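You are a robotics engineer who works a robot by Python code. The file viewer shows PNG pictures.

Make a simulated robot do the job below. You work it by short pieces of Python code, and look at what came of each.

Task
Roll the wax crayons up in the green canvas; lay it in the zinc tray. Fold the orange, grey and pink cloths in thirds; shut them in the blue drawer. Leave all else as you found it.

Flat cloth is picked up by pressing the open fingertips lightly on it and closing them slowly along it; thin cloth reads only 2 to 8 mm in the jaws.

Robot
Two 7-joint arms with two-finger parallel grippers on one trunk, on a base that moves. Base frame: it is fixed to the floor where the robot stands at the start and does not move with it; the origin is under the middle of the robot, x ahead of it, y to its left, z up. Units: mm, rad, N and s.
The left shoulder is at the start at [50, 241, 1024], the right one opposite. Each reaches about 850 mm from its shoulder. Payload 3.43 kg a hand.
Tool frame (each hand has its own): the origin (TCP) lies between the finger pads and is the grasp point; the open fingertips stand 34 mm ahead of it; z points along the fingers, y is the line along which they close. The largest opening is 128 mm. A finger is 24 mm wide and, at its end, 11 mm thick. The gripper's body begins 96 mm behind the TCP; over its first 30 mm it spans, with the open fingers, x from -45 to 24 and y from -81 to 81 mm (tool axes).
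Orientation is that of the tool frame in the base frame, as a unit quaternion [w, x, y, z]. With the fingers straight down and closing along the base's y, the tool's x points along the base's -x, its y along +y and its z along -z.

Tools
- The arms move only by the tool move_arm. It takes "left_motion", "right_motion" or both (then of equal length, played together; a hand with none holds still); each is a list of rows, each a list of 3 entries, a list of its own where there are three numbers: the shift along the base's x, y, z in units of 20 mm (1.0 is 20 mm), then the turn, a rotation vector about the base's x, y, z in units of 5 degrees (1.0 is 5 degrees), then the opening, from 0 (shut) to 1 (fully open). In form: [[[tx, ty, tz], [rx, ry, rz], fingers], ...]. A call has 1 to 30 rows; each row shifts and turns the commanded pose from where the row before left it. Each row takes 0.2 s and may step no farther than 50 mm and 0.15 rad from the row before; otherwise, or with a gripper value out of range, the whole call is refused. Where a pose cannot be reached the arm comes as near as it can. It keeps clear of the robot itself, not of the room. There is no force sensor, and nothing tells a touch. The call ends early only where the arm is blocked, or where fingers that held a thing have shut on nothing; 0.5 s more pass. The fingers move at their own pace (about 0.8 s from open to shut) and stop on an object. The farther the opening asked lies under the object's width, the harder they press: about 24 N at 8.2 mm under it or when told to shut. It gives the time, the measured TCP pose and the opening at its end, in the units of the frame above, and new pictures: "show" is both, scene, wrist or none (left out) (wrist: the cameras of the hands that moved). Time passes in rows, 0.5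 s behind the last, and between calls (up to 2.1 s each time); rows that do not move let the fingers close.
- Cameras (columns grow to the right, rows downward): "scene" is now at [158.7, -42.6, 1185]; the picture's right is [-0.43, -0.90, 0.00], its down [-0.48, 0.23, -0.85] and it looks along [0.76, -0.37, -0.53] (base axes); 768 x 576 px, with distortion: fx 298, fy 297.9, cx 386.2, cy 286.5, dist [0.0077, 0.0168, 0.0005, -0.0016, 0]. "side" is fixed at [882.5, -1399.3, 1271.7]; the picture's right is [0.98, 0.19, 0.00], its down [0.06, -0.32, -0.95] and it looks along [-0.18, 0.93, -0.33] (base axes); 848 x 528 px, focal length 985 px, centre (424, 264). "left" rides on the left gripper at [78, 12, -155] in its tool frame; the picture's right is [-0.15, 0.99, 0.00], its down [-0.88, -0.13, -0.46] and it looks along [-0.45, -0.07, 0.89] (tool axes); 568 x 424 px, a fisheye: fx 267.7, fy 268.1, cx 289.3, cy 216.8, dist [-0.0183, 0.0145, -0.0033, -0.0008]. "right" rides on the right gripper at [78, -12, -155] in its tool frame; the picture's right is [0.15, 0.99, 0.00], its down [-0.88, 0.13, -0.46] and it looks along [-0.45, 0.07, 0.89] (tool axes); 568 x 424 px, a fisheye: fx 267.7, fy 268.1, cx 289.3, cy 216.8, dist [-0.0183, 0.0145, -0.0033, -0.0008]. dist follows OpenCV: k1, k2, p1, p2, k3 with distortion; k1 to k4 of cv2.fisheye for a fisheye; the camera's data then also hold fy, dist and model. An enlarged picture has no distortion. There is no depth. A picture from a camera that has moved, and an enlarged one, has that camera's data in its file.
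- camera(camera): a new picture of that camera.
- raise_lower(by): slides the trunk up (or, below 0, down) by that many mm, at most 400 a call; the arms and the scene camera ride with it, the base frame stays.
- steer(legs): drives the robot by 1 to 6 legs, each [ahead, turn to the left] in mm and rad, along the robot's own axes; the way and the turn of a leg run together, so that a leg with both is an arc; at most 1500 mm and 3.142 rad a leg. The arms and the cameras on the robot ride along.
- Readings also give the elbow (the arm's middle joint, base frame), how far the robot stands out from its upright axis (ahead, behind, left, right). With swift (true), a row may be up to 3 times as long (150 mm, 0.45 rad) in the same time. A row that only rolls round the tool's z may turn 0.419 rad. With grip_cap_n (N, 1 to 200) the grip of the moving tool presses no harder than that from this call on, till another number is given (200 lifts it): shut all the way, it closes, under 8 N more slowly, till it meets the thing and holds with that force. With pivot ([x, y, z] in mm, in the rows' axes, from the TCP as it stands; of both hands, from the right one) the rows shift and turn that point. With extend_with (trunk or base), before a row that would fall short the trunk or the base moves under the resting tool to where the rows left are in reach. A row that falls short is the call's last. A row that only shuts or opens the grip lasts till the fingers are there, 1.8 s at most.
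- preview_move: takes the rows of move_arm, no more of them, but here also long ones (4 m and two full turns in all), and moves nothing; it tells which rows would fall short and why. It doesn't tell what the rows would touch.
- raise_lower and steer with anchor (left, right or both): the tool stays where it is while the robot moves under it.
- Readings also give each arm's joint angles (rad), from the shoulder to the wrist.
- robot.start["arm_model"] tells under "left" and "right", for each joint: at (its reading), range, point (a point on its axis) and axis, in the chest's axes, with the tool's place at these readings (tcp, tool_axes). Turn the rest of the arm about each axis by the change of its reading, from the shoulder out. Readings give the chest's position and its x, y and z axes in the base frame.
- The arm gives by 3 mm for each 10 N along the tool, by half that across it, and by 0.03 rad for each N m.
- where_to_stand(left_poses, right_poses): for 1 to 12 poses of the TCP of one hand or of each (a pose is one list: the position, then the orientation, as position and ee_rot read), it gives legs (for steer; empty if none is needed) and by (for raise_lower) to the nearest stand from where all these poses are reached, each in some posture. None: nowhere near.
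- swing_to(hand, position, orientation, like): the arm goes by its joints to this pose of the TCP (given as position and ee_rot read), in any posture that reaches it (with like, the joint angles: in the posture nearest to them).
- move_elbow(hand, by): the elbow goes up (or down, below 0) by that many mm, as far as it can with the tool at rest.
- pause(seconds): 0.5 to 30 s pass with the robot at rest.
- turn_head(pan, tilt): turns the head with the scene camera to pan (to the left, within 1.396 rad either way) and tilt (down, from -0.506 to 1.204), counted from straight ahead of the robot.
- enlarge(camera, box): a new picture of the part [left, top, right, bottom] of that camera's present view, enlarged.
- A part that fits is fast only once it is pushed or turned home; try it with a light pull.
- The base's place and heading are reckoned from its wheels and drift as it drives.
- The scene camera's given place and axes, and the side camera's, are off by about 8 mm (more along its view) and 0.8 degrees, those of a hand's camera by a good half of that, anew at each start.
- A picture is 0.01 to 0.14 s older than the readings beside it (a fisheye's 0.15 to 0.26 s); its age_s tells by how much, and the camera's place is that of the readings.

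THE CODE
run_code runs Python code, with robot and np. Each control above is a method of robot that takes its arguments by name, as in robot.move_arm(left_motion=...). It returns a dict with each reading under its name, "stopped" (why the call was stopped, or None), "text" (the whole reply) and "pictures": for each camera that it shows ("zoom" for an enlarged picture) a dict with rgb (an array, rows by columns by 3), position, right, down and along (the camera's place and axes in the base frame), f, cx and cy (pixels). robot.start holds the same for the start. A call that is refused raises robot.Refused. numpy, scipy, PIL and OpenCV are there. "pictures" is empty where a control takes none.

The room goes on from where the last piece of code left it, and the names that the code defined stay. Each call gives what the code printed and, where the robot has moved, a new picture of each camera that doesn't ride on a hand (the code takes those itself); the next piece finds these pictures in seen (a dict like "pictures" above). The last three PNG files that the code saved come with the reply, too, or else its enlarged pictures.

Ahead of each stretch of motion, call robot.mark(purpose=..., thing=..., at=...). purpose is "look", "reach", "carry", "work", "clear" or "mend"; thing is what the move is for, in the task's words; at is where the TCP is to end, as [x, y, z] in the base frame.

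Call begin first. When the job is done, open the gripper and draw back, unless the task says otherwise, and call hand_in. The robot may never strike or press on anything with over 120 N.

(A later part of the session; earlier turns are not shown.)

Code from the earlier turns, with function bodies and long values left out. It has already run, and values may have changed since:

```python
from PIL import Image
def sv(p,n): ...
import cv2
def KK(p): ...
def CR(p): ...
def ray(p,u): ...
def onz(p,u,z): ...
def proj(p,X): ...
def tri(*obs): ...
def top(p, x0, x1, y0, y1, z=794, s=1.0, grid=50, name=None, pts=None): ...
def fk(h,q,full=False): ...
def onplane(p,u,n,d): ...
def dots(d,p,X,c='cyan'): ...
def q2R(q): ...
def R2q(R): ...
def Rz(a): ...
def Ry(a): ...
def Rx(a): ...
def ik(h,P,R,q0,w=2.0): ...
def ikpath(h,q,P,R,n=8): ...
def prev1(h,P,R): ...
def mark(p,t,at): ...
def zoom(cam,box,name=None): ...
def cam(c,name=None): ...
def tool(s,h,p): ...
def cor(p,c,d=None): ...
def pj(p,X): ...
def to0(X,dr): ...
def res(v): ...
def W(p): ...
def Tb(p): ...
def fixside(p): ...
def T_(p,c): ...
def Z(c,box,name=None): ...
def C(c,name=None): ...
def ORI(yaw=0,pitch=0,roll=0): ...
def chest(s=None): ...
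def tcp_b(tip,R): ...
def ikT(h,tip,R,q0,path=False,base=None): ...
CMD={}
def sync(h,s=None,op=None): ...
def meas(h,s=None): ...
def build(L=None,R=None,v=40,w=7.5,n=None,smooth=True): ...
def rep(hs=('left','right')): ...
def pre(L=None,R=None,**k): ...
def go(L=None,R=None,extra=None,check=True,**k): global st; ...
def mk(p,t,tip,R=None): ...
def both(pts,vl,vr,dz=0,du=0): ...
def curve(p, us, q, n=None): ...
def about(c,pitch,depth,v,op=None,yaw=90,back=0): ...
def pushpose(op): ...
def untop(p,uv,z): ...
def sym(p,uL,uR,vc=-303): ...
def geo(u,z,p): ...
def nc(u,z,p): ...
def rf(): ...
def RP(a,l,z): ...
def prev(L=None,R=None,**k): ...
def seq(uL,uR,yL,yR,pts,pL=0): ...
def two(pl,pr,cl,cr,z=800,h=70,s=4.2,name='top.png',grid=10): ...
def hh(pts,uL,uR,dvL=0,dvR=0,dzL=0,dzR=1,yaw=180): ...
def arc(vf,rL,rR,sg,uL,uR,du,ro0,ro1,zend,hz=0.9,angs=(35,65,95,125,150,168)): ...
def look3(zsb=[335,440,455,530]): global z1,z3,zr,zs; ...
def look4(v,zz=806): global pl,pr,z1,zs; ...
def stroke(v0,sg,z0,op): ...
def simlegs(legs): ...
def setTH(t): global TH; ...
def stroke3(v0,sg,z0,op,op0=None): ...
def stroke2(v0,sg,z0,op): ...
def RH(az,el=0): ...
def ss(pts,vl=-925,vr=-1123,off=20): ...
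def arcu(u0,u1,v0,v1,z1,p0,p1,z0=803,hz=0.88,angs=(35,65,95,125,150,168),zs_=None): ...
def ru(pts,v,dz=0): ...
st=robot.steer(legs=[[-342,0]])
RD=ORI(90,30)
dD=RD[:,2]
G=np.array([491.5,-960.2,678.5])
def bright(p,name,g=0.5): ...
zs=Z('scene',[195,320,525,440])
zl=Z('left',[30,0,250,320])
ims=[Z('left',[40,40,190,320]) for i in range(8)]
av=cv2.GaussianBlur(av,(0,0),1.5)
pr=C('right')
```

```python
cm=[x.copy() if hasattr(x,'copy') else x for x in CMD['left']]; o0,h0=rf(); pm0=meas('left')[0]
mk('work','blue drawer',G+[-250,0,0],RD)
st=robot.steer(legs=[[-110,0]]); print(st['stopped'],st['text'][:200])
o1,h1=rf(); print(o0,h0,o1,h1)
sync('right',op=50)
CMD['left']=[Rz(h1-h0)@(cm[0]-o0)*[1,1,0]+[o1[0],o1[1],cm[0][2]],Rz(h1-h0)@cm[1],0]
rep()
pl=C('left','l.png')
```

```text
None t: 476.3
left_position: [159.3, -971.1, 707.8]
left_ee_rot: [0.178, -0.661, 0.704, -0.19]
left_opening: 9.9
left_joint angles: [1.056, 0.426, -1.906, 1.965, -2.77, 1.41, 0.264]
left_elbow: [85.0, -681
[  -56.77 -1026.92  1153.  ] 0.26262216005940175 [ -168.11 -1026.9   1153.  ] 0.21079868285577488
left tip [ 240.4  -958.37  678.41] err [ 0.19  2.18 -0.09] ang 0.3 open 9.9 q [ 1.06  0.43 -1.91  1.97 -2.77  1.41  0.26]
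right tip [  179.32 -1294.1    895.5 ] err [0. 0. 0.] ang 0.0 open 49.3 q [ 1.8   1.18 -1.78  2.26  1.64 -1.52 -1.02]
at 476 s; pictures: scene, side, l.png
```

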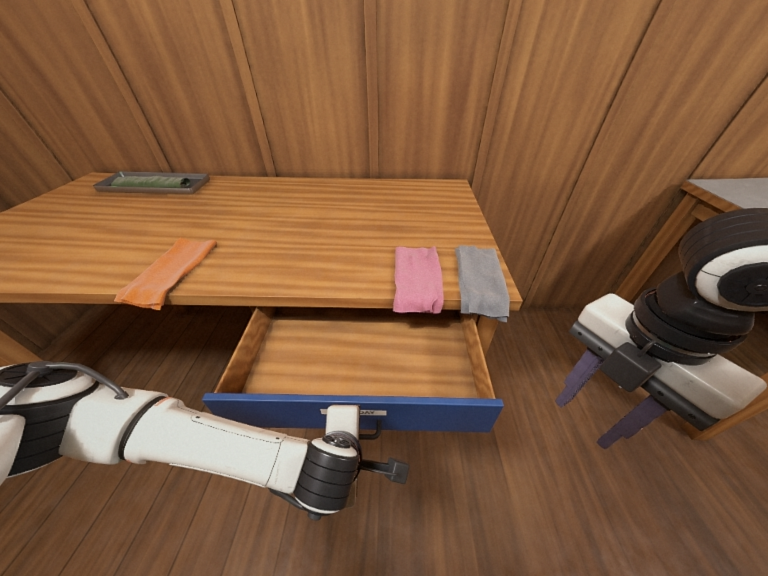

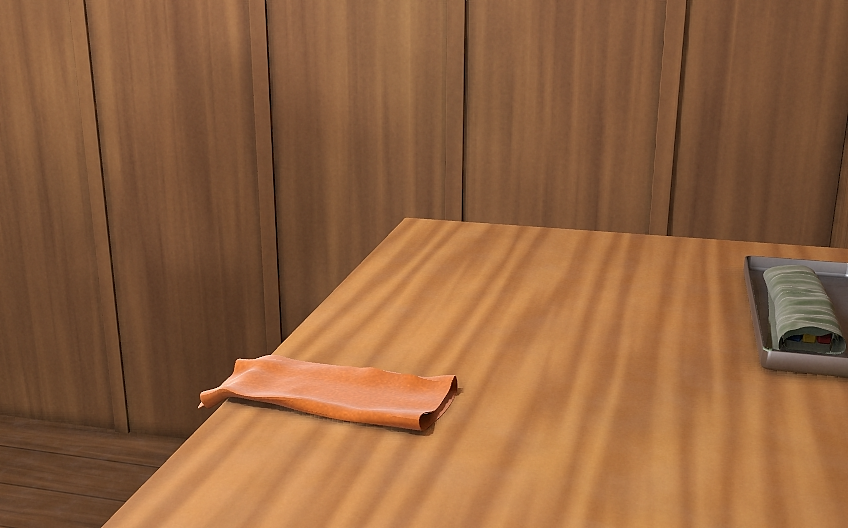

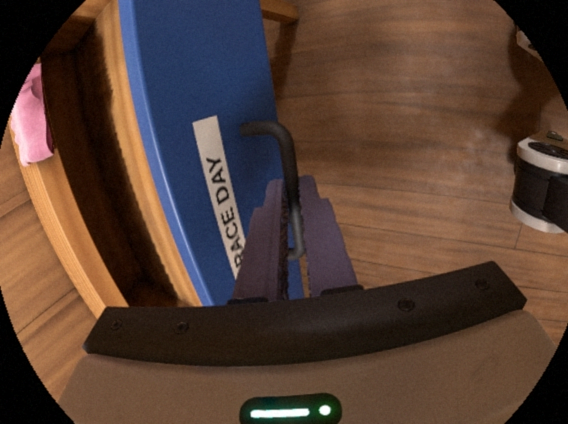

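```python
B0=np.array([240.4,-958.4,678.5])-12*dD   # bar now
def hp(ub,pit): R_=ORI(90.2,pit); return (np.array([ub,B0[1],B0[2]])+12*R_[:,2],R_,0)
print(prev(L=[hp(B0[0]-45,22)[:2],hp(B0[0]-95,15)[:2]]))
mk('work','blue drawer',*hp(B0[0]-95,15)[:2])
for k in range(1,8):
    s=14*k
    go(L=[hp(B0[0]-s,30-15*s/98)],n=[2],check=False)
    e=meas('left')[0][0]-CMD['left'][0][0]
    if e>7.5 or st['left_opening']>12 or st['left_opening']<7: print('resistance',e); break
pl=C('left','l.png')
```

```text
every row is in reach
left tip [ 230.36 -958.26  678.35] err [4.35 0.14 0.07] ang 0.8 open 9.9 q [ 1.05  0.43 -1.9   1.99 -2.75  1.42  0.26]
left tip [ 215.86 -958.29  678.3 ] err [4.25 0.11 0.22] ang 0.9 open 9.9 q [ 1.05  0.44 -1.9   2.02 -2.72  1.43  0.26]
left tip [ 202.45 -958.14  678.33] err [5.25 0.26 0.43] ang 1.2 open 9.9 q [ 1.04  0.44 -1.89  2.04 -2.69  1.44  0.26]
left tip [ 188.4  -957.99  678.29] err [5.62 0.41 0.57] ang 1.1 open 9.9 q [ 1.04  0.44 -1.88  2.06 -2.65  1.46  0.26]
left tip [ 173.22 -957.81  678.31] err [4.86 0.59 0.74] ang 1.0 open 9.9 q [ 1.03  0.45 -1.88  2.08 -2.62  1.47  0.26]
left tip [ 159.24 -957.75  678.31] err [5.3  0.65 0.88] ang 1.1 open 9.9 q [ 1.02  0.45 -1.87  2.1  -2.59  1.48  0.26]
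left tip [ 145.24 -957.69  678.45] err [5.74 0.71 1.15] ang 1.2 open 9.9 q [ 1.01  0.45 -1.87  2.12 -2.57  1.49  0.27]
at 482 s; pictures: scene, side, l.png
```

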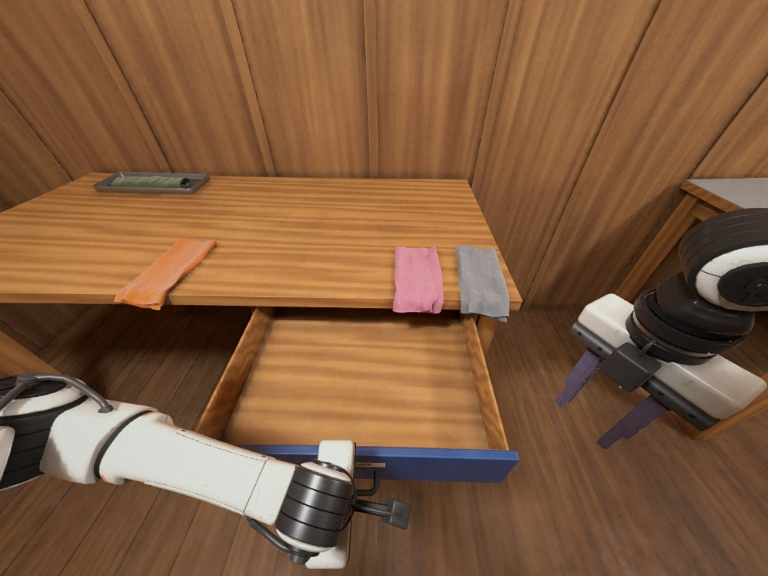

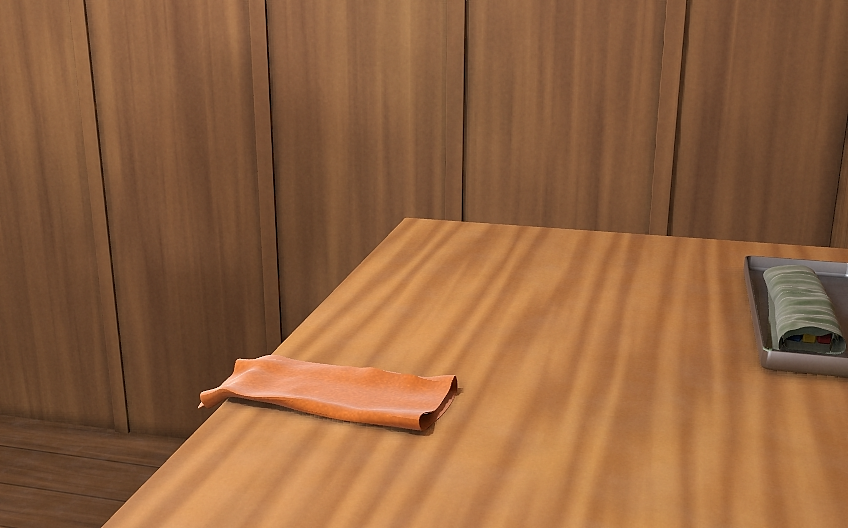

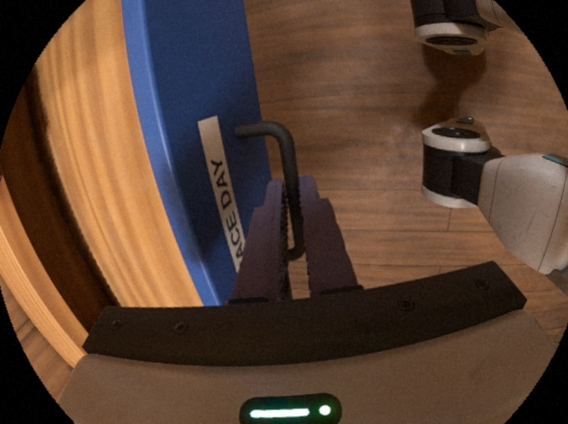

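```python
zs=Z('scene',[185,235,535,495],'zs.png'); zo=Z('scene',[100,225,230,320],'zo.png'); pr=C('right','r.png'); print(zs['position'],pr['position'])
```

```text
[  -11.08 -1025.98  1302.6 ] [  226.66 -1357.6   1082.15]
at 482 s; pictures: zs.png, zo.png, r.png
```

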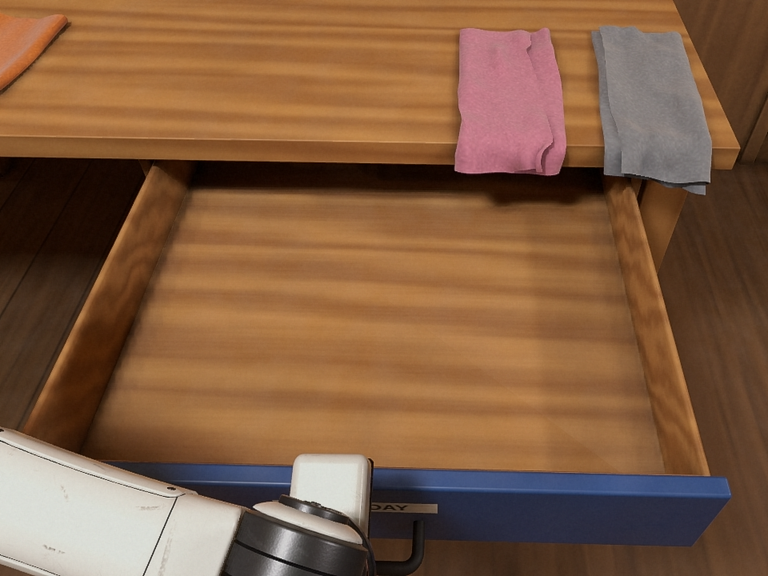

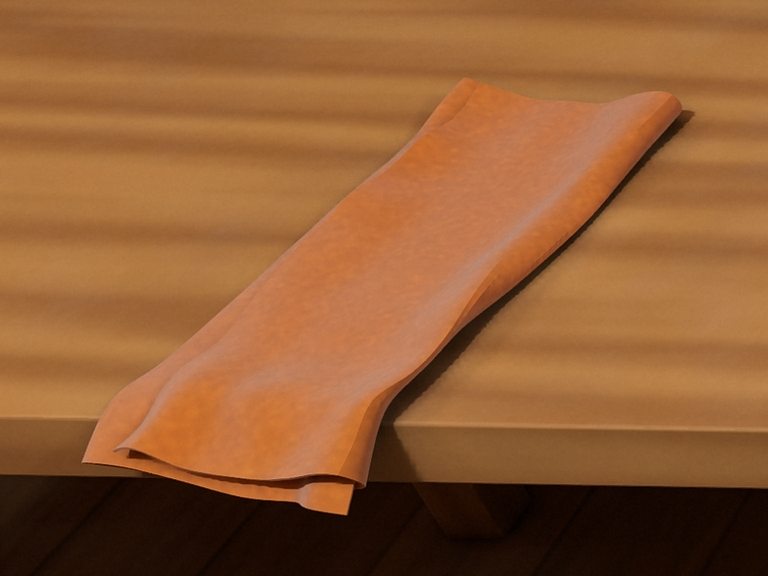

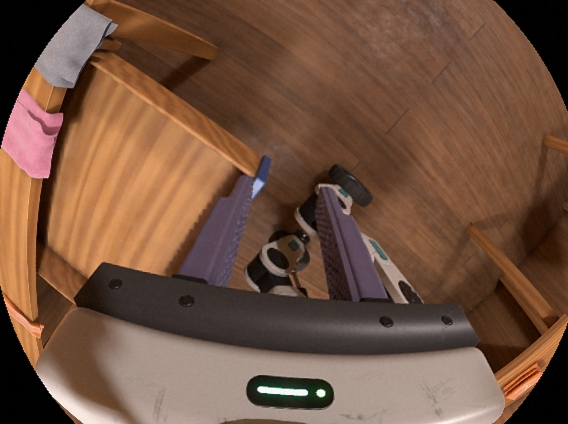

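```python
print('table edge',onz(zs,[(20,137),(300,140),(720,149)],798), onz(zo,[(20,418),(420,424),(750,431)],798))
print('front top',onz(zs,[(380,468),(726,478),(731,494),(380,485)],762))
for z in (740,750,758):print(z,'wall outer',onz(zs,[(152,162),(22,430),(629,178),(709,474)],z).round(0).tolist())
for z in (650,660,670):print(z,'junction',onz(zs,[(190,190),(80,455),(605,200),(665,472)],z).round(0).tolist())
zr=Z('right',[20,210,120,310],'zr.png'); zr2=Z('right',[70,30,290,220],'zr2.png'); zs2=Z('scene',[440,380,530,490],'zs2.png')
```

```text
table edge [[  513.    -554.74   798.  ]
 [  514.37  -865.89   798.  ]
 [  509.29 -1328.15   798.  ]] [[ 515.4  -337.89  798.  ]
 [ 515.12 -500.74  798.  ]
 [ 513.69 -635.08  798.  ]]
front top [[  187.82  -979.59   762.  ]
 [  185.04 -1244.95   762.  ]
 [  173.83 -1245.24   762.  ]
 [  175.71  -980.59   762.  ]]
740 wall outer [[533.0, -678.0, 740.0], [221.0, -676.0, 740.0], [518.0, -1242.0, 740.0], [196.0, -1241.0, 740.0]]
750 wall outer [[524.0, -684.0, 750.0], [217.0, -683.0, 750.0], [509.0, -1238.0, 750.0], [192.0, -1237.0, 750.0]]
758 wall outer [[516.0, -689.0, 758.0], [213.0, -688.0, 758.0], [502.0, -1235.0, 758.0], [189.0, -1234.0, 758.0]]
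650 junction [[570.0, -690.0, 650.0], [236.0, -686.0, 650.0], [563.0, -1237.0, 650.0], [230.0, -1235.0, 650.0]]
660 junction [[561.0, -695.0, 660.0], [232.0, -691.0, 660.0], [554.0, -1234.0, 660.0], [226.0, -1232.0, 660.0]]
670 junction [[552.0, -701.0, 670.0], [228.0, -697.0, 670.0], [546.0, -1230.0, 670.0], [223.0, -1229.0, 670.0]]
at 482 s; pictures: zr.png, zr2.png, zs2.png
```

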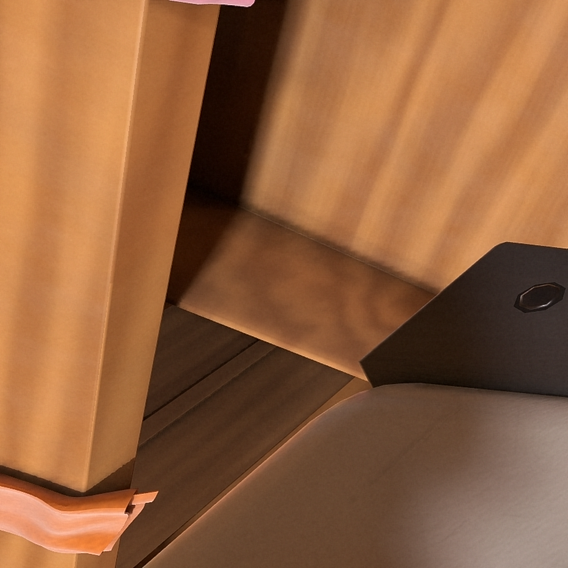

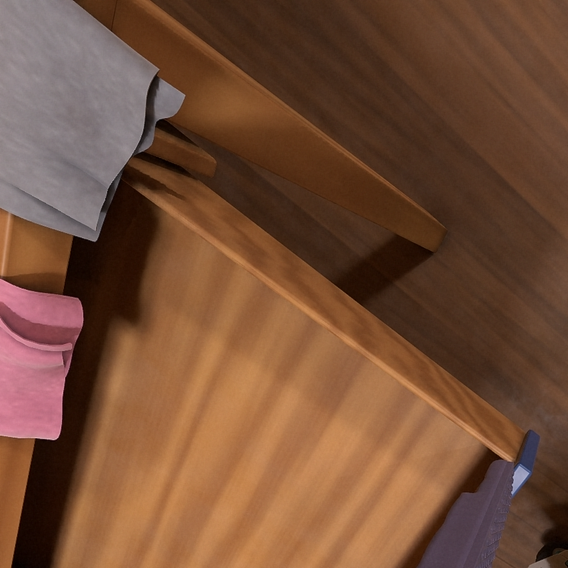

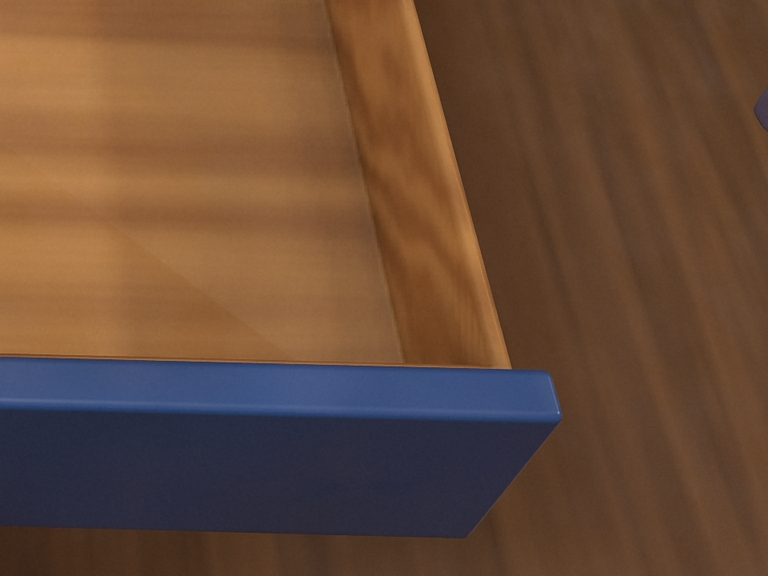

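```python
for z in (645,655,665): print(z,'R left junction',onz(zr,[(245,206),(435,293)],z).round(0).tolist())
for z in (735,745,755): print(z,'R left top',onz(zr,[(180,308),(360,380)],z).round(0).tolist(),'R right top inner',onz(zr2,[(125,182),(500,457)],z).round(0).tolist())
zg=Z('scene',[385,235,525,340],'zs.png'); zr=Z('right',[0,0,130,190],'zr.png'); zro=Z('right',[0,290,60,350],'zro.png')
```

```text
645 R left junction [[581.0, -683.0, 645.0], [412.0, -679.0, 645.0]]
655 R left junction [[573.0, -698.0, 655.0], [408.0, -695.0, 655.0]]
665 R left junction [[565.0, -714.0, 665.0], [404.0, -710.0, 665.0]]
735 R left top [[535.0, -670.0, 735.0], [399.0, -667.0, 735.0]] R right top inner [[519.0, -1235.0, 735.0], [206.0, -1232.0, 735.0]]
745 R left top [[526.0, -690.0, 745.0], [394.0, -687.0, 745.0]] R right top inner [[510.0, -1239.0, 745.0], [207.0, -1236.0, 745.0]]
755 R left top [[518.0, -710.0, 755.0], [389.0, -707.0, 755.0]] R right top inner [[502.0, -1242.0, 755.0], [207.0, -1239.0, 755.0]]
at 482 s; pictures: zs.png, zr.png, zro.png
```

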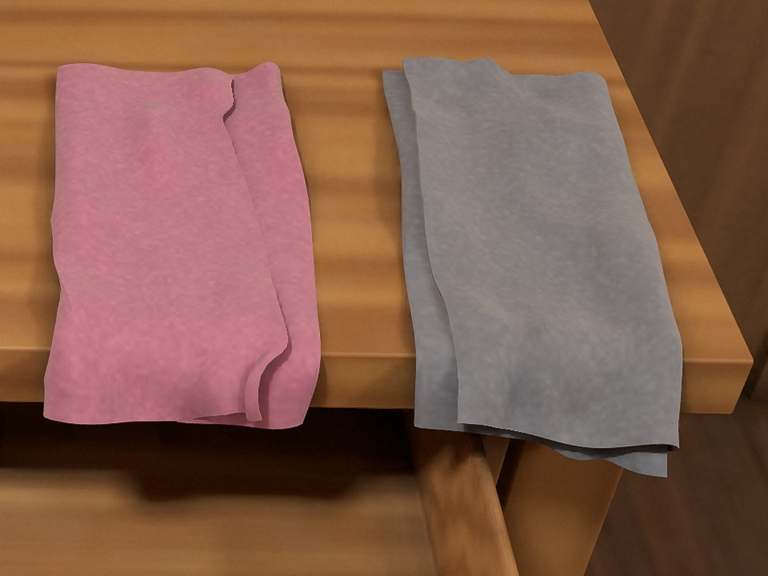

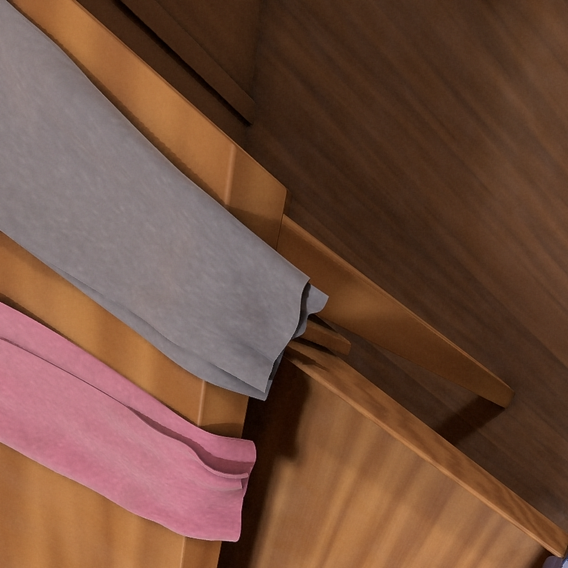

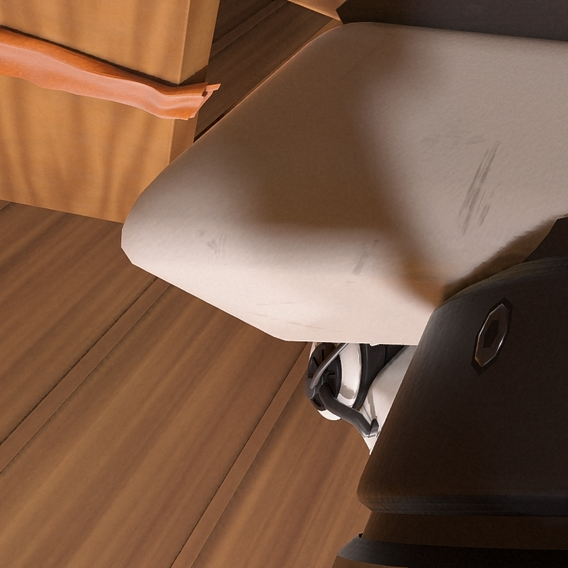

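```python
for k,(a,b) in {'pinkL':((44,417),(239,540)),'pinkR':((302,426),(254,442)),'pinkTopHem':((260,420),(246,480)),'greyL':((415,427),(265,400)),'greyTopL':((458,423),(266,392)),'greyTopR':((679,448),(310,279)),'greyLowR':((667,477),(328,296)),'tabcorner':((752,362),(234,143))}.items():
    print(k,*tri((zg,[a]),(zr,[b])))
for k,(a,b) in {'orLowR':((348,515),(220,84)),'orTopR':((366,486),(207,84))}.items(): print(k,*tri((zo,[a]),(zro,[b])))
for z in (780,790,800): print(z,onz(zo,[(83,462),(115,450),(230,478),(240,497),(366,486),(348,515)],z).round(0).tolist())
print('far',onz(zo,[(463,80),(600,103),(680,110)],806).round(0).tolist(),onz(zg,[(57,67),(278,65),(383,72),(605,77)],806).round(0).tolist())
print('at edge',onz(zo,[(100,415),(388,405)],803).round(0).tolist(),onz(zg,[(50,350),(320,350),(414,350),(682,355)],803).round(0).tolist())
im=top(zo,440,780,-560,-300,z=803,s=2,grid=20); im2=top(zg,440,780,-1360,-1000,z=803,s=2,grid=20)
I=Image.new('RGB',(im.width+im2.width+5,im.height)); I.paste(im,(0,0)); I.paste(im2,(im.width+5,0)); I.save('top.png')
```

```text
pinkL [  496.91 -1037.82   770.02] [0.61 0.61]
pinkR [  503.53 -1154.94   763.01] [1.77 1.77]
pinkTopHem [  481.14 -1130.81   789.57] [1.48 1.48]
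greyL [  495.96 -1203.61   770.39] [1.08 1.08]
greyTopL [  483.97 -1217.75   785.3 ] [0.66 0.66]
greyTopR [  478.55 -1314.49   776.81] [0.39 0.39]
greyLowR [  474.13 -1311.36   763.95] [1.16 1.16]
tabcorner [  515.33 -1352.66   794.86] [1.01 1.01]
orLowR [ 486.74 -477.82  777.48] [2.27 2.27]
orTopR [ 497.74 -481.5   783.03] [2.36 2.36]
780 [[509.0, -357.0, 780.0], [516.0, -366.0, 780.0], [501.0, -423.0, 780.0], [490.0, -433.0, 780.0], [497.0, -480.0, 780.0], [481.0, -482.0, 780.0]]
790 [[499.0, -370.0, 790.0], [506.0, -378.0, 790.0], [491.0, -434.0, 790.0], [481.0, -445.0, 790.0], [488.0, -491.0, 790.0], [472.0, -493.0, 790.0]]
800 [[489.0, -383.0, 800.0], [496.0, -391.0, 800.0], [481.0, -446.0, 800.0], [471.0, -456.0, 800.0], [478.0, -501.0, 800.0], [462.0, -503.0, 800.0]]
far [[756.0, -394.0, 806.0], [736.0, -472.0, 806.0], [731.0, -514.0, 806.0]] [[723.0, -1045.0, 806.0], [727.0, -1164.0, 806.0], [722.0, -1219.0, 806.0], [720.0, -1337.0, 806.0]]
at edge [[513.0, -375.0, 803.0], [521.0, -487.0, 803.0]] [[507.0, -1040.0, 803.0], [509.0, -1159.0, 803.0], [510.0, -1200.0, 803.0], [509.0, -1318.0, 803.0]]
at 482 s; pictures: top.png
```

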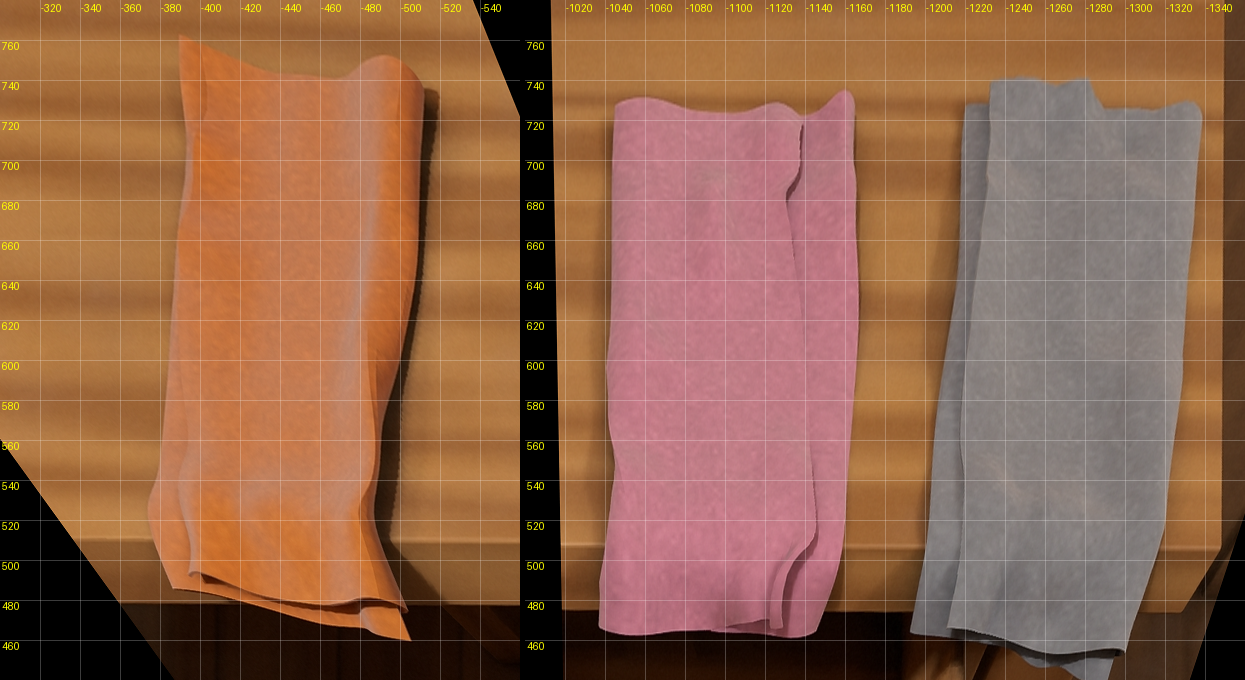

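```python
def LT(u,v,z,p,w,az=0):
    "pose from the lower finger's inner tip edge"
    R_=Rz(az)@ORI(90,p); return (np.array([u,v,z])-w/2*R_[:,1],R_,w)
p0,R0_=meas('left'); R15=ORI(90.2,15)
wpL=[(p0-45*R15[:,2],R15,24),([140,-945,790],ORI(90,13),30),([255,-850,830],ORI(90,22),45),([365,-560,850],ORI(90,58),70),LT(462,-428,762,80,70)]
print(prev(L=[w[:2] for w in wpL]))
print(pre(L=[(p0,R15,24)]+wpL,n=[2,2,3,4,8,5]))
```

```text
left hand would fall short: row 4, 5 (row 4: joint 3, 5 at its end (1 is at the shoulder); short by 32.0 mm and 0.07 rad; another posture of the arm reaches the last pose; with extend_with the robot looks for a place from which the rows are in reach)
24 rows: left hand would fall short: row 19, 20, 21, 22, 23, 24 (row 19: joint 3, 5 at its end (1 is at the shoulder); short by 23.0 mm and 0.052 rad; another posture of the arm reaches the last pose; with extend_with the robot looks for a place from which the rows are in reach)
False
at 482 s; pictures: scene, side
```

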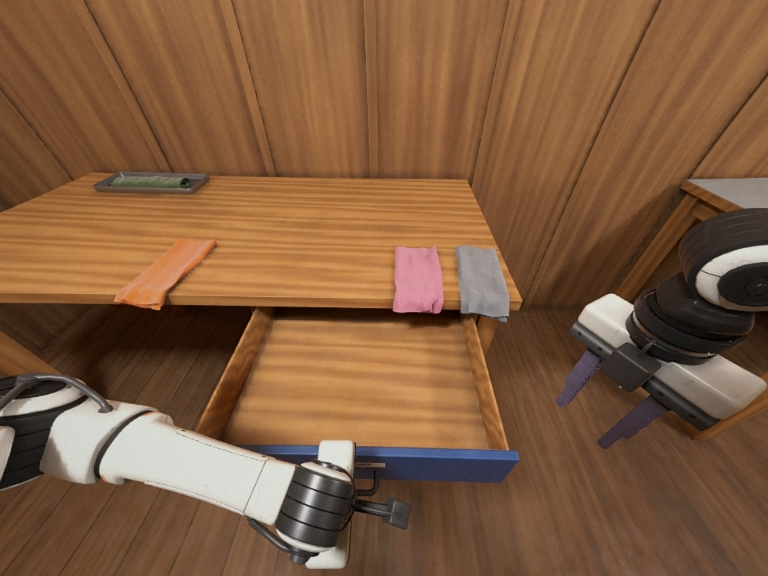

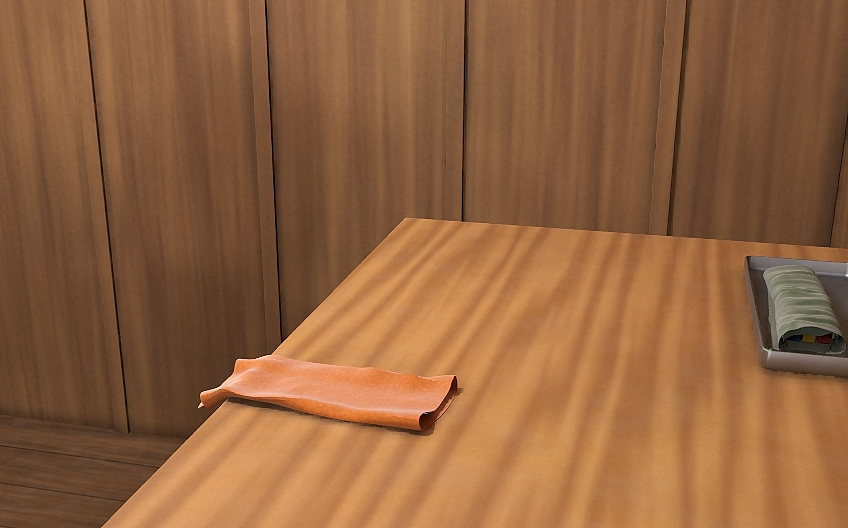

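```python
for h in ('left','right'): print(h,[j['range'] for j in robot.start['arm_model'][h]['joints']] if 'joints' in robot.start['arm_model'][h] else robot.start['arm_model'][h])
pre_=[(p0-45*R15[:,2],R15),([140,-945,790],ORI(90,13)),([255,-850,830],ORI(90,22))]
for pit in (45,55,65,75):
    for az in (0,-15,15):
        t=prev(L=pre_+[([400,-560,850],Rz(az)@ORI(90,pit*0.6)),LT(462,-428,762,pit,70,az)[:2],LT(510,-428,790,pit,20,az)[:2]])
        print(pit,az,t[:130])
```

```text
left {'at': [2.10469, 0.05149, -1.63747, 1.23918, -1.05226, 1.71164, -1.93295], 'range': [[-1.15192, 2.96706], [-0.40143, 2.56563], [-2.56563, 2.56563], [0.03491, 2.51327], [-2.86234, 2.86234], [-2.00713, 2.00713], [-3.00197, 3.00197]], 'point': [[50.0, 176.8, 0.0], [50.0, 241.2, 0.0], [129.9, 245.9, 47.3], [318.1, 237.1, 156.9], [367.7, 155.8, 179.8], [439.9, -33.0, 207.5], [439.8, -32.8, 152.5]], 'axis': [[0.0, -1.0, 0.0], [-0.509, 0.0, 0.8608], [-0.8596, -0.0514, -0.5083], [0.5049, 0.0665, -0.8606], [-0.3536, 0.9255, -0.1359], [0.9341, 0.3569, -0.0002], [0.0018, -0.0041, 1.0]], 'slides': [False, False, False, False, False, False, False], 'tcp': [439.5, -32.1, -28.5], 'tool_axes': [[-1.0, -0.0027, 0.0018], [-0.0027, 1.0, 0.0041], [-0.0018, 0.0041, -1.0]]}
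right {'at': [-0.20036, 2.25671, 0.54751, 1.78442, -0.85399, 1.65806, -2.63091], 'range': [[-1.15192, 2.96706], [-0.40143, 2.56563], [-2.56563, 2.56563], [0.03491, 2.51327], [-2.86234, 2.86234], [-2.00713, 2.00713], [-3.00197, 3.00197]], 'point': [[50.0, -176.7, 0.0], [50.0, -241.1, 0.0], [61.7, -313.1, 57.7], [107.4, -474.4, 196.9], [197.2, -441.5, 218.5], [374.6, -342.2, 236.4], [374.6, -342.2, 181.4]], 'axis': [[0.0, -1.0, 0.0], [-0.98, 0.0, 0.1991], [0.1261, -0.7738, 0.6208], [-0.3786, 0.5408, 0.7511], [0.8693, 0.4864, 0.088], [-0.4883, 0.8727, 0.0002], [0.0007, 0.0006, -1.0]], 'slides': [False, False, False, False, False, False, False], 'tcp': [374.7, -342.1, 0.4], 'tool_axes': [[-1.0, 0.0006, -0.0007], [0.0006, 1.0, 0.0006], [0.0007, 0.0006, -1.0]]}
45 0 every row is in reach
45 -15 left hand would fall short: row 6 (row 6: the arm is stretched; short by 26.0 mm and 0.0 rad; the last pose is in reach with the t
45 15 every row is in reach
55 0 every row is in reach
55 -15 left hand would fall short: row 6 (row 6: joint 7 at its end (1 is at the shoulder); short by 21.0 mm and 0.0 rad; the last pose i
55 15 every row is in reach
65 0 every row is in reach
65 -15 left hand would fall short: row 5, 6 (row 5: joint 7 at its end (1 is at the shoulder); short by 8.0 mm and 0.017 rad; the last po
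65 15 every row is in reach
75 0 every row is in reach
75 -15 left hand would fall short: row 5, 6 (row 5: joint 7 at its end (1 is at the shoulder); short by 29.0 mm and 0.087 rad; the last p
75 15 every row is in reach
at 482 s; pictures: scene, side
```

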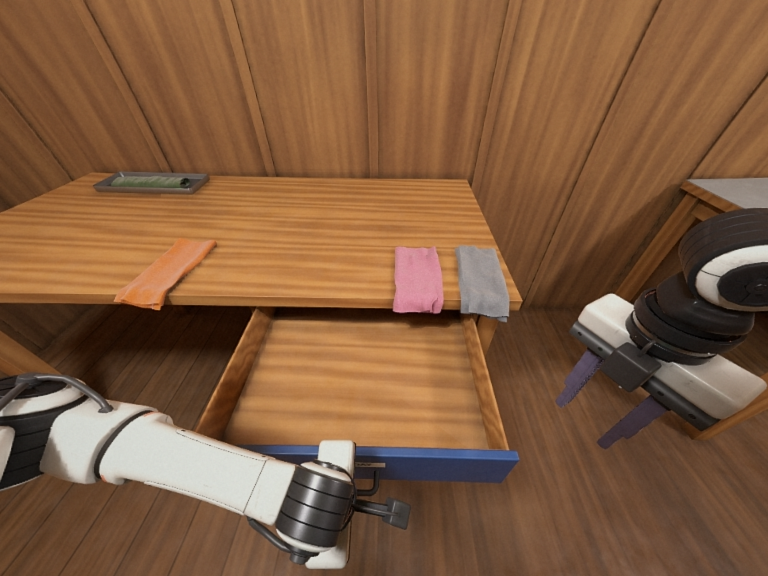

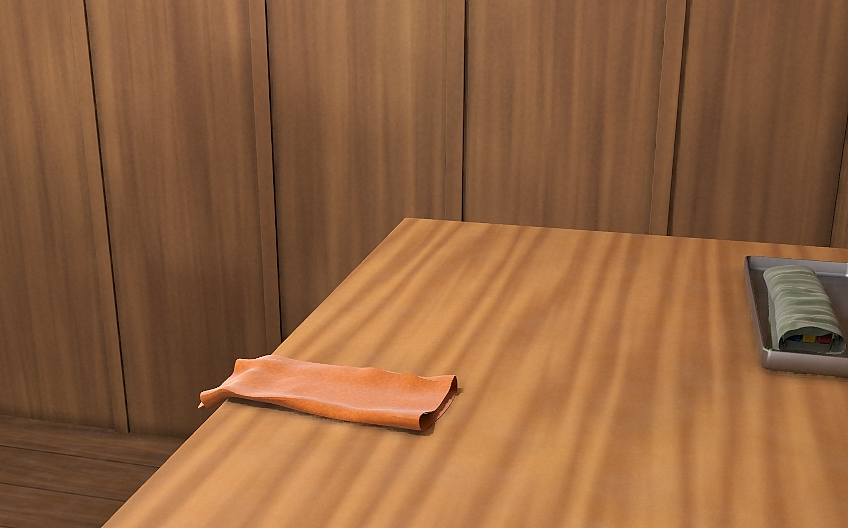

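```python
O=lambda p,az=0:Rz(az)@ORI(90,p)
def chain(pit,mid,az=0):
    return pre_+[mid,LT(462,-428,762,pit,70,az)[:2],LT(510,-428,790,pit,20,az)[:2],([495,-430,900],O(pit-8,az)),([475,-450,1020],O(50)),([475,-785,1010],O(45)),([480,-785,900],O(42)),([400,-785,770],O(32)),([300,-785,690],O(22)),([275,-785,680],O(20)),([255,-785,810],O(15))]
for pit in (65,75):
    for mid in (([400,-560,850],O(0.6*pit)),([420,-520,850],O(30)),([380,-600,850],O(35,10))):
        print(pit,mid[0],prev(L=chain(pit,mid))[:200])
q=np.array(st['left_joint angles']); 
for w in chain(75,([400,-560,850],O(45))):
    q,e=ikT('left',w[0],w[1],q,path=True); print(np.round(w[0]),q.round(2),round(e,1))
```

```text
65 [400, -560, 850] every row is in reach
65 [420, -520, 850] every row is in reach
65 [380, -600, 850] left hand would fall short: row 7, 8, 9, 10 (row 7: joint 3, 5 at its end (1 is at the shoulder); short by 7.0 mm and 0.017 rad; another posture of the arm reaches the last pose; with extend_with the 
75 [400, -560, 850] left hand would fall short: row 8, 9, 10 (row 8: joint 3, 5 at its end (1 is at the shoulder); short by 96.0 mm and 0.209 rad; another posture of the arm reaches the last pose; with extend_with the ro
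75 [420, -520, 850] left hand would fall short: row 8, 9, 10 (row 8: joint 3, 5 at its end (1 is at the shoulder); short by 96.0 mm and 0.209 rad; another posture of the arm reaches the last pose; with extend_with the ro
75 [380, -600, 850] left hand would fall short: row 8, 9, 10 (row 8: joint 3, 5 at its end (1 is at the shoulder); short by 96.0 mm and 0.209 rad; another posture of the arm reaches the last pose; with extend_with the ro
[ 134. -958.  722.] [ 1.07  0.46 -1.8   2.24 -2.46  1.59  0.29] 0.0
[ 140 -945  790] [ 1.19  0.51 -1.65  2.35 -2.21  1.67  0.25] 0.0
[ 255 -850  830] [ 1.32  0.89 -1.58  2.29 -2.21  1.46 -0.13] 0.0
[ 400 -560  850] [ 1.28  1.45 -1.61  1.79 -2.16  0.56 -0.9 ] 0.0
[ 471. -428.  796.] [ 0.41  1.04 -0.71  0.92 -2.84 -0.35 -0.68] 0.0
[ 513. -428.  800.] [ 0.68  0.95 -0.98  0.69 -2.84 -0.41 -0.61] 0.0
[ 495 -430  900] [ 1.37  1.3  -1.82  1.17 -2.84 -0.15 -0.23] 0.1
[ 475 -450 1020] [ 2.08  1.31 -2.11  1.28 -1.36  0.7  -1.68] 0.2
[ 475 -785 1010] [ 2.08  0.82 -2.08  1.82 -2.    0.95 -0.38] 0.0
[ 480 -785  900] [ 1.87  0.77 -2.14  1.75 -2.19  0.83 -0.25] 0.0
[ 400 -785  770] [ 1.67  0.78 -2.21  1.82 -2.33  0.82 -0.1 ] 0.0
[ 300 -785  690] [ 1.53  0.81 -2.28  1.92 -2.4   0.84 -0.01] 0.0
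[ 275 -785  680] [ 1.51  0.82 -2.29  1.96 -2.42  0.85  0.02] 0.0
[ 255 -785  810] [ 1.88  0.96 -2.24  2.19 -1.95  1.05 -0.25] 0.0
at 482 s; pictures: scene, side
```

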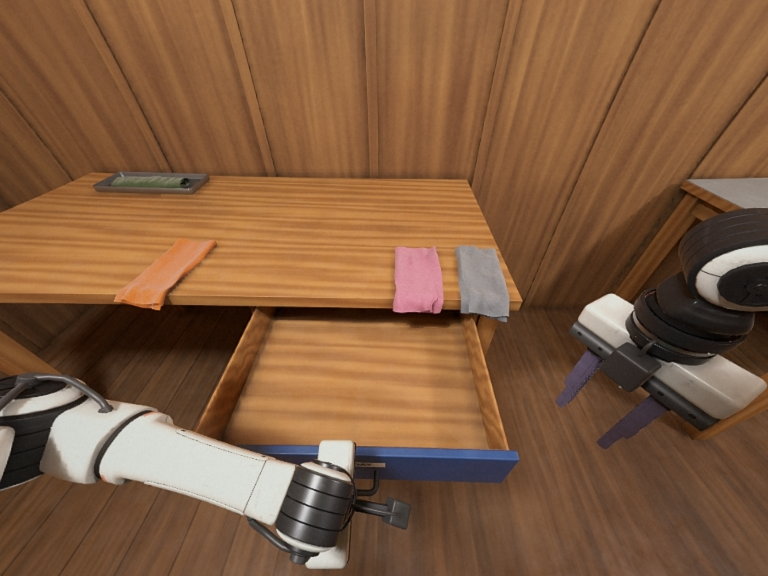

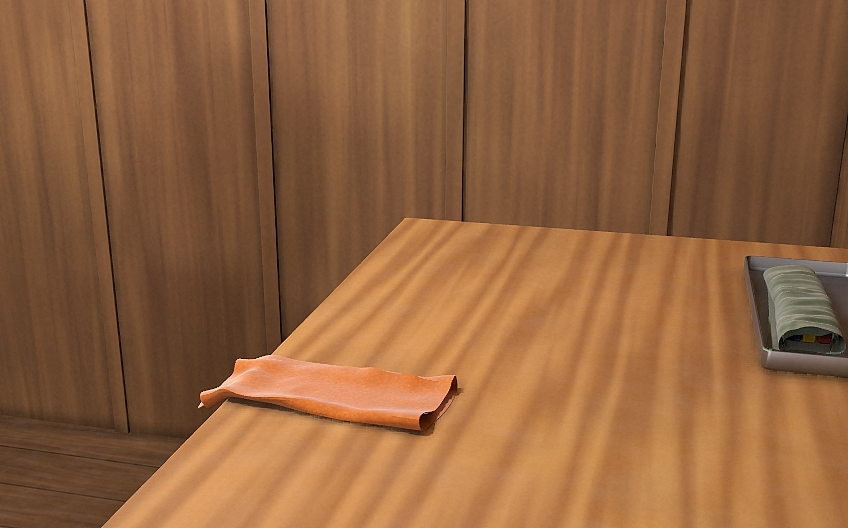

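```python
c0,A0=chest()
def sim(h,wps,dz=0,show=True):
    q=np.array(st[h+'_joint angles']); base=(c0+[0,0,dz],A0); out=[]
    p,R_=meas(h); q,e=ikT(h,p,R_,q,path=True,base=base)
    for w in wps:
        q,e=ikT(h,w[0],w[1],q,path=True,base=base); out.append((q.copy(),e))
        if show: print('  ',np.round(w[0]),q.round(2),round(e,1),'elbow',Tb(base[0]+A0@fk(h,q,True)[2][3]).round(0))
    return out
for dz in (0,-120):
    for pit in (55,65):
        print(dz,pit); sim('left',chain(pit,([420,-520,850],O(30)))[3:9],dz)
for dz in (0,-120):
    print('right',dz); sim('right',[([330,-1180,860],O(30)),LT(470,-1090,748,65,80),LT(512,-1090,800,65,10),([480,-1080,1010],O(45)),([480,-965,900],O(42)),([275,-965,680],O(20)),([255,-965,810],O(15)),([380,-1200,840],O(40)),LT(470,-1262,755,62,80),LT(512,-1262,800,62,10),([480,-1250,1010],O(45)),([480,-1140,900],O(42)),([275,-1140,680],O(20))],dz)
```

```text
0 55
   [ 420 -520  850] [ 1.47  1.27 -1.66  1.42 -1.67  0.87 -1.37] 0.0 elbow [  -9. -495. 1140.]
   [ 482. -428.  791.] [ 0.85  1.14 -1.19  0.95 -0.94  0.3  -2.39] 0.1 elbow [  -3. -512. 1062.]
   [ 516. -428.  798.] [ 0.95  1.01 -1.18  0.75 -0.96  0.39 -2.43] 0.0 elbow [  31. -532. 1054.]
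   [ 495 -430  900] [ 1.32  1.2  -1.43  1.02 -1.37  0.64 -1.88] 0.0 elbow [   9. -504. 1123.]
   [ 475 -450 1020] [ 1.53  1.33 -1.38  1.28 -1.56  0.84 -1.66] 0.0 elbow [ -27. -489. 1153.]
   [ 475 -785 1010] [ 1.6   0.89 -1.45  1.82 -2.17  1.24 -0.57] 0.0 elbow [  92. -557. 1160.]
0 65
   [ 420 -520  850] [ 1.47  1.27 -1.66  1.42 -1.67  0.87 -1.37] 0.0 elbow [  -9. -495. 1140.]
   [ 477. -428.  794.] [ 0.44  1.05 -0.59  0.97 -0.81  0.28 -2.79] 0.1 elbow [ -34. -523. 1011.]
   [ 514. -428.  799.] [ 0.64  0.94 -0.66  0.78 -0.88  0.35 -2.79] 0.0 elbow [   8. -542. 1007.]
   [ 495 -430  900] [ 1.    1.26 -1.13  1.13 -1.36  0.43 -1.95] 0.0 elbow [ -20. -496. 1099.]
   [ 475 -450 1020] [ 1.32  1.32 -1.1   1.28 -1.63  0.9  -1.66] 0.0 elbow [ -24. -490. 1138.]
   [ 475 -785 1010] [ 1.41  0.86 -1.21  1.82 -2.24  1.34 -0.64] 0.0 elbow [  96. -563. 1126.]
-120 55
   [ 420 -520  850] [ 1.52  1.27 -1.34  1.44 -1.69  1.23 -1.41] 0.0 elbow [ -10. -495. 1032.]
   [ 482. -428.  791.] [ 1.17  1.32 -1.33  1.18 -1.33  0.45 -1.9 ] 0.0 elbow [ -28. -491.  999.]
   [ 516. -428.  798.] [ 1.22  1.19 -1.31  1.02 -1.32  0.52 -1.96] 0.0 elbow [   6. -505.  992.]
   [ 495 -430  900] [ 1.53  1.2  -1.31  1.04 -1.53  0.95 -1.79] 0.0 elbow [  11. -503. 1033.]
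   [ 475 -450 1020] [ 1.75  1.22 -1.26  1.13 -1.63  1.17 -1.69] 0.0 elbow [   3. -501. 1062.]
   [ 475 -785 1010] [ 1.81  0.81 -1.36  1.68 -1.96  1.42 -0.71] 0.0 elbow [ 101. -574. 1091.]
-120 65
   [ 420 -520  850] [ 1.52  1.27 -1.34  1.44 -1.69  1.23 -1.41] 0.0 elbow [ -10. -495. 1032.]
   [ 477. -428.  794.] [ 0.9   1.37 -1.16  1.26 -1.    0.2  -2.24] 0.1 elbow [ -51. -486.  989.]
   [ 514. -428.  799.] [ 1.    1.24 -1.17  1.1  -1.07  0.28 -2.22] 0.0 elbow [ -16. -498.  976.]
   [ 495 -430  900] [ 1.37  1.32 -1.25  1.2  -1.48  0.69 -1.78] 0.0 elbow [ -25. -490. 1020.]
   [ 475 -450 1020] [ 1.71  1.21 -1.18  1.13 -1.66  1.19 -1.69] 0.0 elbow [   5. -502. 1058.]
   [ 475 -785 1010] [ 1.77  0.81 -1.3   1.68 -1.99  1.45 -0.73] 0.0 elbow [ 104. -575. 1083.]
right 0
   [  330 -1180   860] [ 1.59  0.76 -1.8   2.14  0.93 -1.32 -0.06] 0.0 elbow [  123. -1466.  1152.]
   [  487. -1090.   784.] [ 1.23  0.3  -1.95  1.49 -0.03 -1.18  0.38] 0.0 elbow [  165. -1341.  1044.]
   [  514. -1090.   805.] [ 1.27  0.29 -1.93  1.44  0.03 -1.12  0.33] 0.0 elbow [  170. -1338.  1057.]
   [  480 -1080  1010] [ 1.73  0.36 -1.62  1.62  0.96 -1.35 -0.23] 0.0 elbow [  177. -1359.  1198.]
   [ 480 -965  900] [ 1.54 -0.01 -1.71  1.25  0.85 -1.27 -0.13] 0.0 elbow [  193. -1243.  1142.]
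   [ 275 -965  680] [ 1.19  0.   -1.87  1.47  0.84 -1.28  0.13] 0.0 elbow [  169. -1249.  1033.]
   [ 255 -965  810] [ 1.4   0.06 -1.66  1.69  1.12 -1.52  0.09] 0.0 elbow [  189. -1265.  1097.]
   [  380 -1200   840] [ 1.47  0.8  -1.82  2.07  0.62 -1.22 -0.04] 0.0 elbow [  113. -1475.  1124.]
   [  489. -1262.   790.] [ 1.2   0.79 -1.84  1.68 -0.1  -0.89  0.25] 0.0 elbow [   97. -1475.  1063.]
   [  514. -1262.   804.] [ 1.24  0.76 -1.83  1.61 -0.03 -0.84  0.21] 0.0 elbow [  107. -1468.  1071.]
   [  480 -1250  1010] [ 1.82  0.84 -1.74  1.81  1.04 -1.14 -0.45] 0.0 elbow [  101. -1484.  1204.]
   [  480 -1140   900] [ 1.62  0.51 -1.8   1.67  0.85 -1.14 -0.17] 0.0 elbow [  164. -1401.  1162.]
   [  275 -1140   680] [ 1.28  0.53 -1.97  1.88  0.74 -1.15  0.09] 0.0 elbow [  146. -1408.  1065.]
right -120
   [  330 -1180   860] [ 1.89  0.77 -1.71  2.13  1.29 -1.42 -0.17] 0.0 elbow [  110. -1468.  1105.]
   [  487. -1090.   784.] [ 1.53  0.37 -1.95  1.75  0.25 -1.28  0.29] 0.0 elbow [  179. -1361.  1012.]
   [  514. -1090.   805.] [ 1.56  0.36 -1.93  1.66  0.31 -1.21  0.23] 0.0 elbow [  181. -1357.  1024.]
   [  480 -1080  1010] [ 1.97  0.32 -1.58  1.48  1.21 -1.41 -0.38] 0.0 elbow [  161. -1347.  1149.]
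   [ 480 -965  900] [ 1.8  -0.01 -1.67  1.24  1.11 -1.34 -0.23] 0.0 elbow [  185. -1243.  1102.]
   [ 275 -965  680] [ 1.5   0.03 -1.81  1.68  1.12 -1.39  0.18] 0.0 elbow [  192. -1257.  1005.]
   [ 255 -965  810] [ 1.69  0.06 -1.57  1.72  1.43 -1.59  0.09] 0.0 elbow [  192. -1266.  1071.]
   [  380 -1200   840] [ 1.73  0.83 -1.71  2.13  0.97 -1.34 -0.17] 0.0 elbow [  106. -1483.  1066.]
   [  489. -1262.   790.] [ 1.46  0.91 -1.81  1.91  0.22 -0.98  0.02] 0.0 elbow [   88. -1500.  1005.]
   [  514. -1262.   804.] [ 1.5   0.87 -1.8   1.82  0.29 -0.93 -0.03] 0.0 elbow [   99. -1491.  1012.]
   [  480 -1250  1010] [ 1.99  0.78 -1.6   1.67  1.27 -1.31 -0.63] 0.0 elbow [   99. -1471.  1127.]
   [  480 -1140   900] [ 1.82  0.52 -1.69  1.66  1.1  -1.27 -0.32] 0.0 elbow [  155. -1404.  1100.]
   [  275 -1140   680] [ 1.53  0.6  -1.87  2.09  1.01 -1.31  0.05] 0.0 elbow [  149. -1427.  1016.]
at 482 s; pictures: none, as the robot has not moved
```

```python
wpL=[(p0,R15,24),(p0-45*R15[:,2],R15,25),([140,-945,790],ORI(90,13),32),([255,-850,830],ORI(90,20),50),([415,-540,845],O(32),85),LT(470,-428,758,58,92)]
if pre(L=wpL,n=[2,2,2,4,9,6]):
    mk('clear','blue drawer',[140,-945,790],ORI(90,13))
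    go(L=wpL[:3],n=[2,2,2],check=False)
    mk('reach','orange cloth',*LT(510,-428,800,58,6)[:2])
    go(L=wpL[3:],n=[4,9,6])
pl=C('left','l.png'); zl=Z('left',[150,80,400,330],'zl.png')
```

```text
25 rows: every row is in reach
left tip [ 140.94 -943.38  789.84] err [ 0.94  1.62 -0.16] ang 0.5 open 31.8 q [ 1.2   0.52 -1.66  2.35 -2.22  1.67  0.26]
19 rows: every row is in reach
left tip [ 495.79 -426.19  796.32] err [ 1.42  1.81 -0.69] ang 0.3 open 93.0 q [ 0.78  1.08 -1.03  0.88 -0.9   0.31 -2.52]
at 489 s; pictures: scene, side, l.png, zl.png
```

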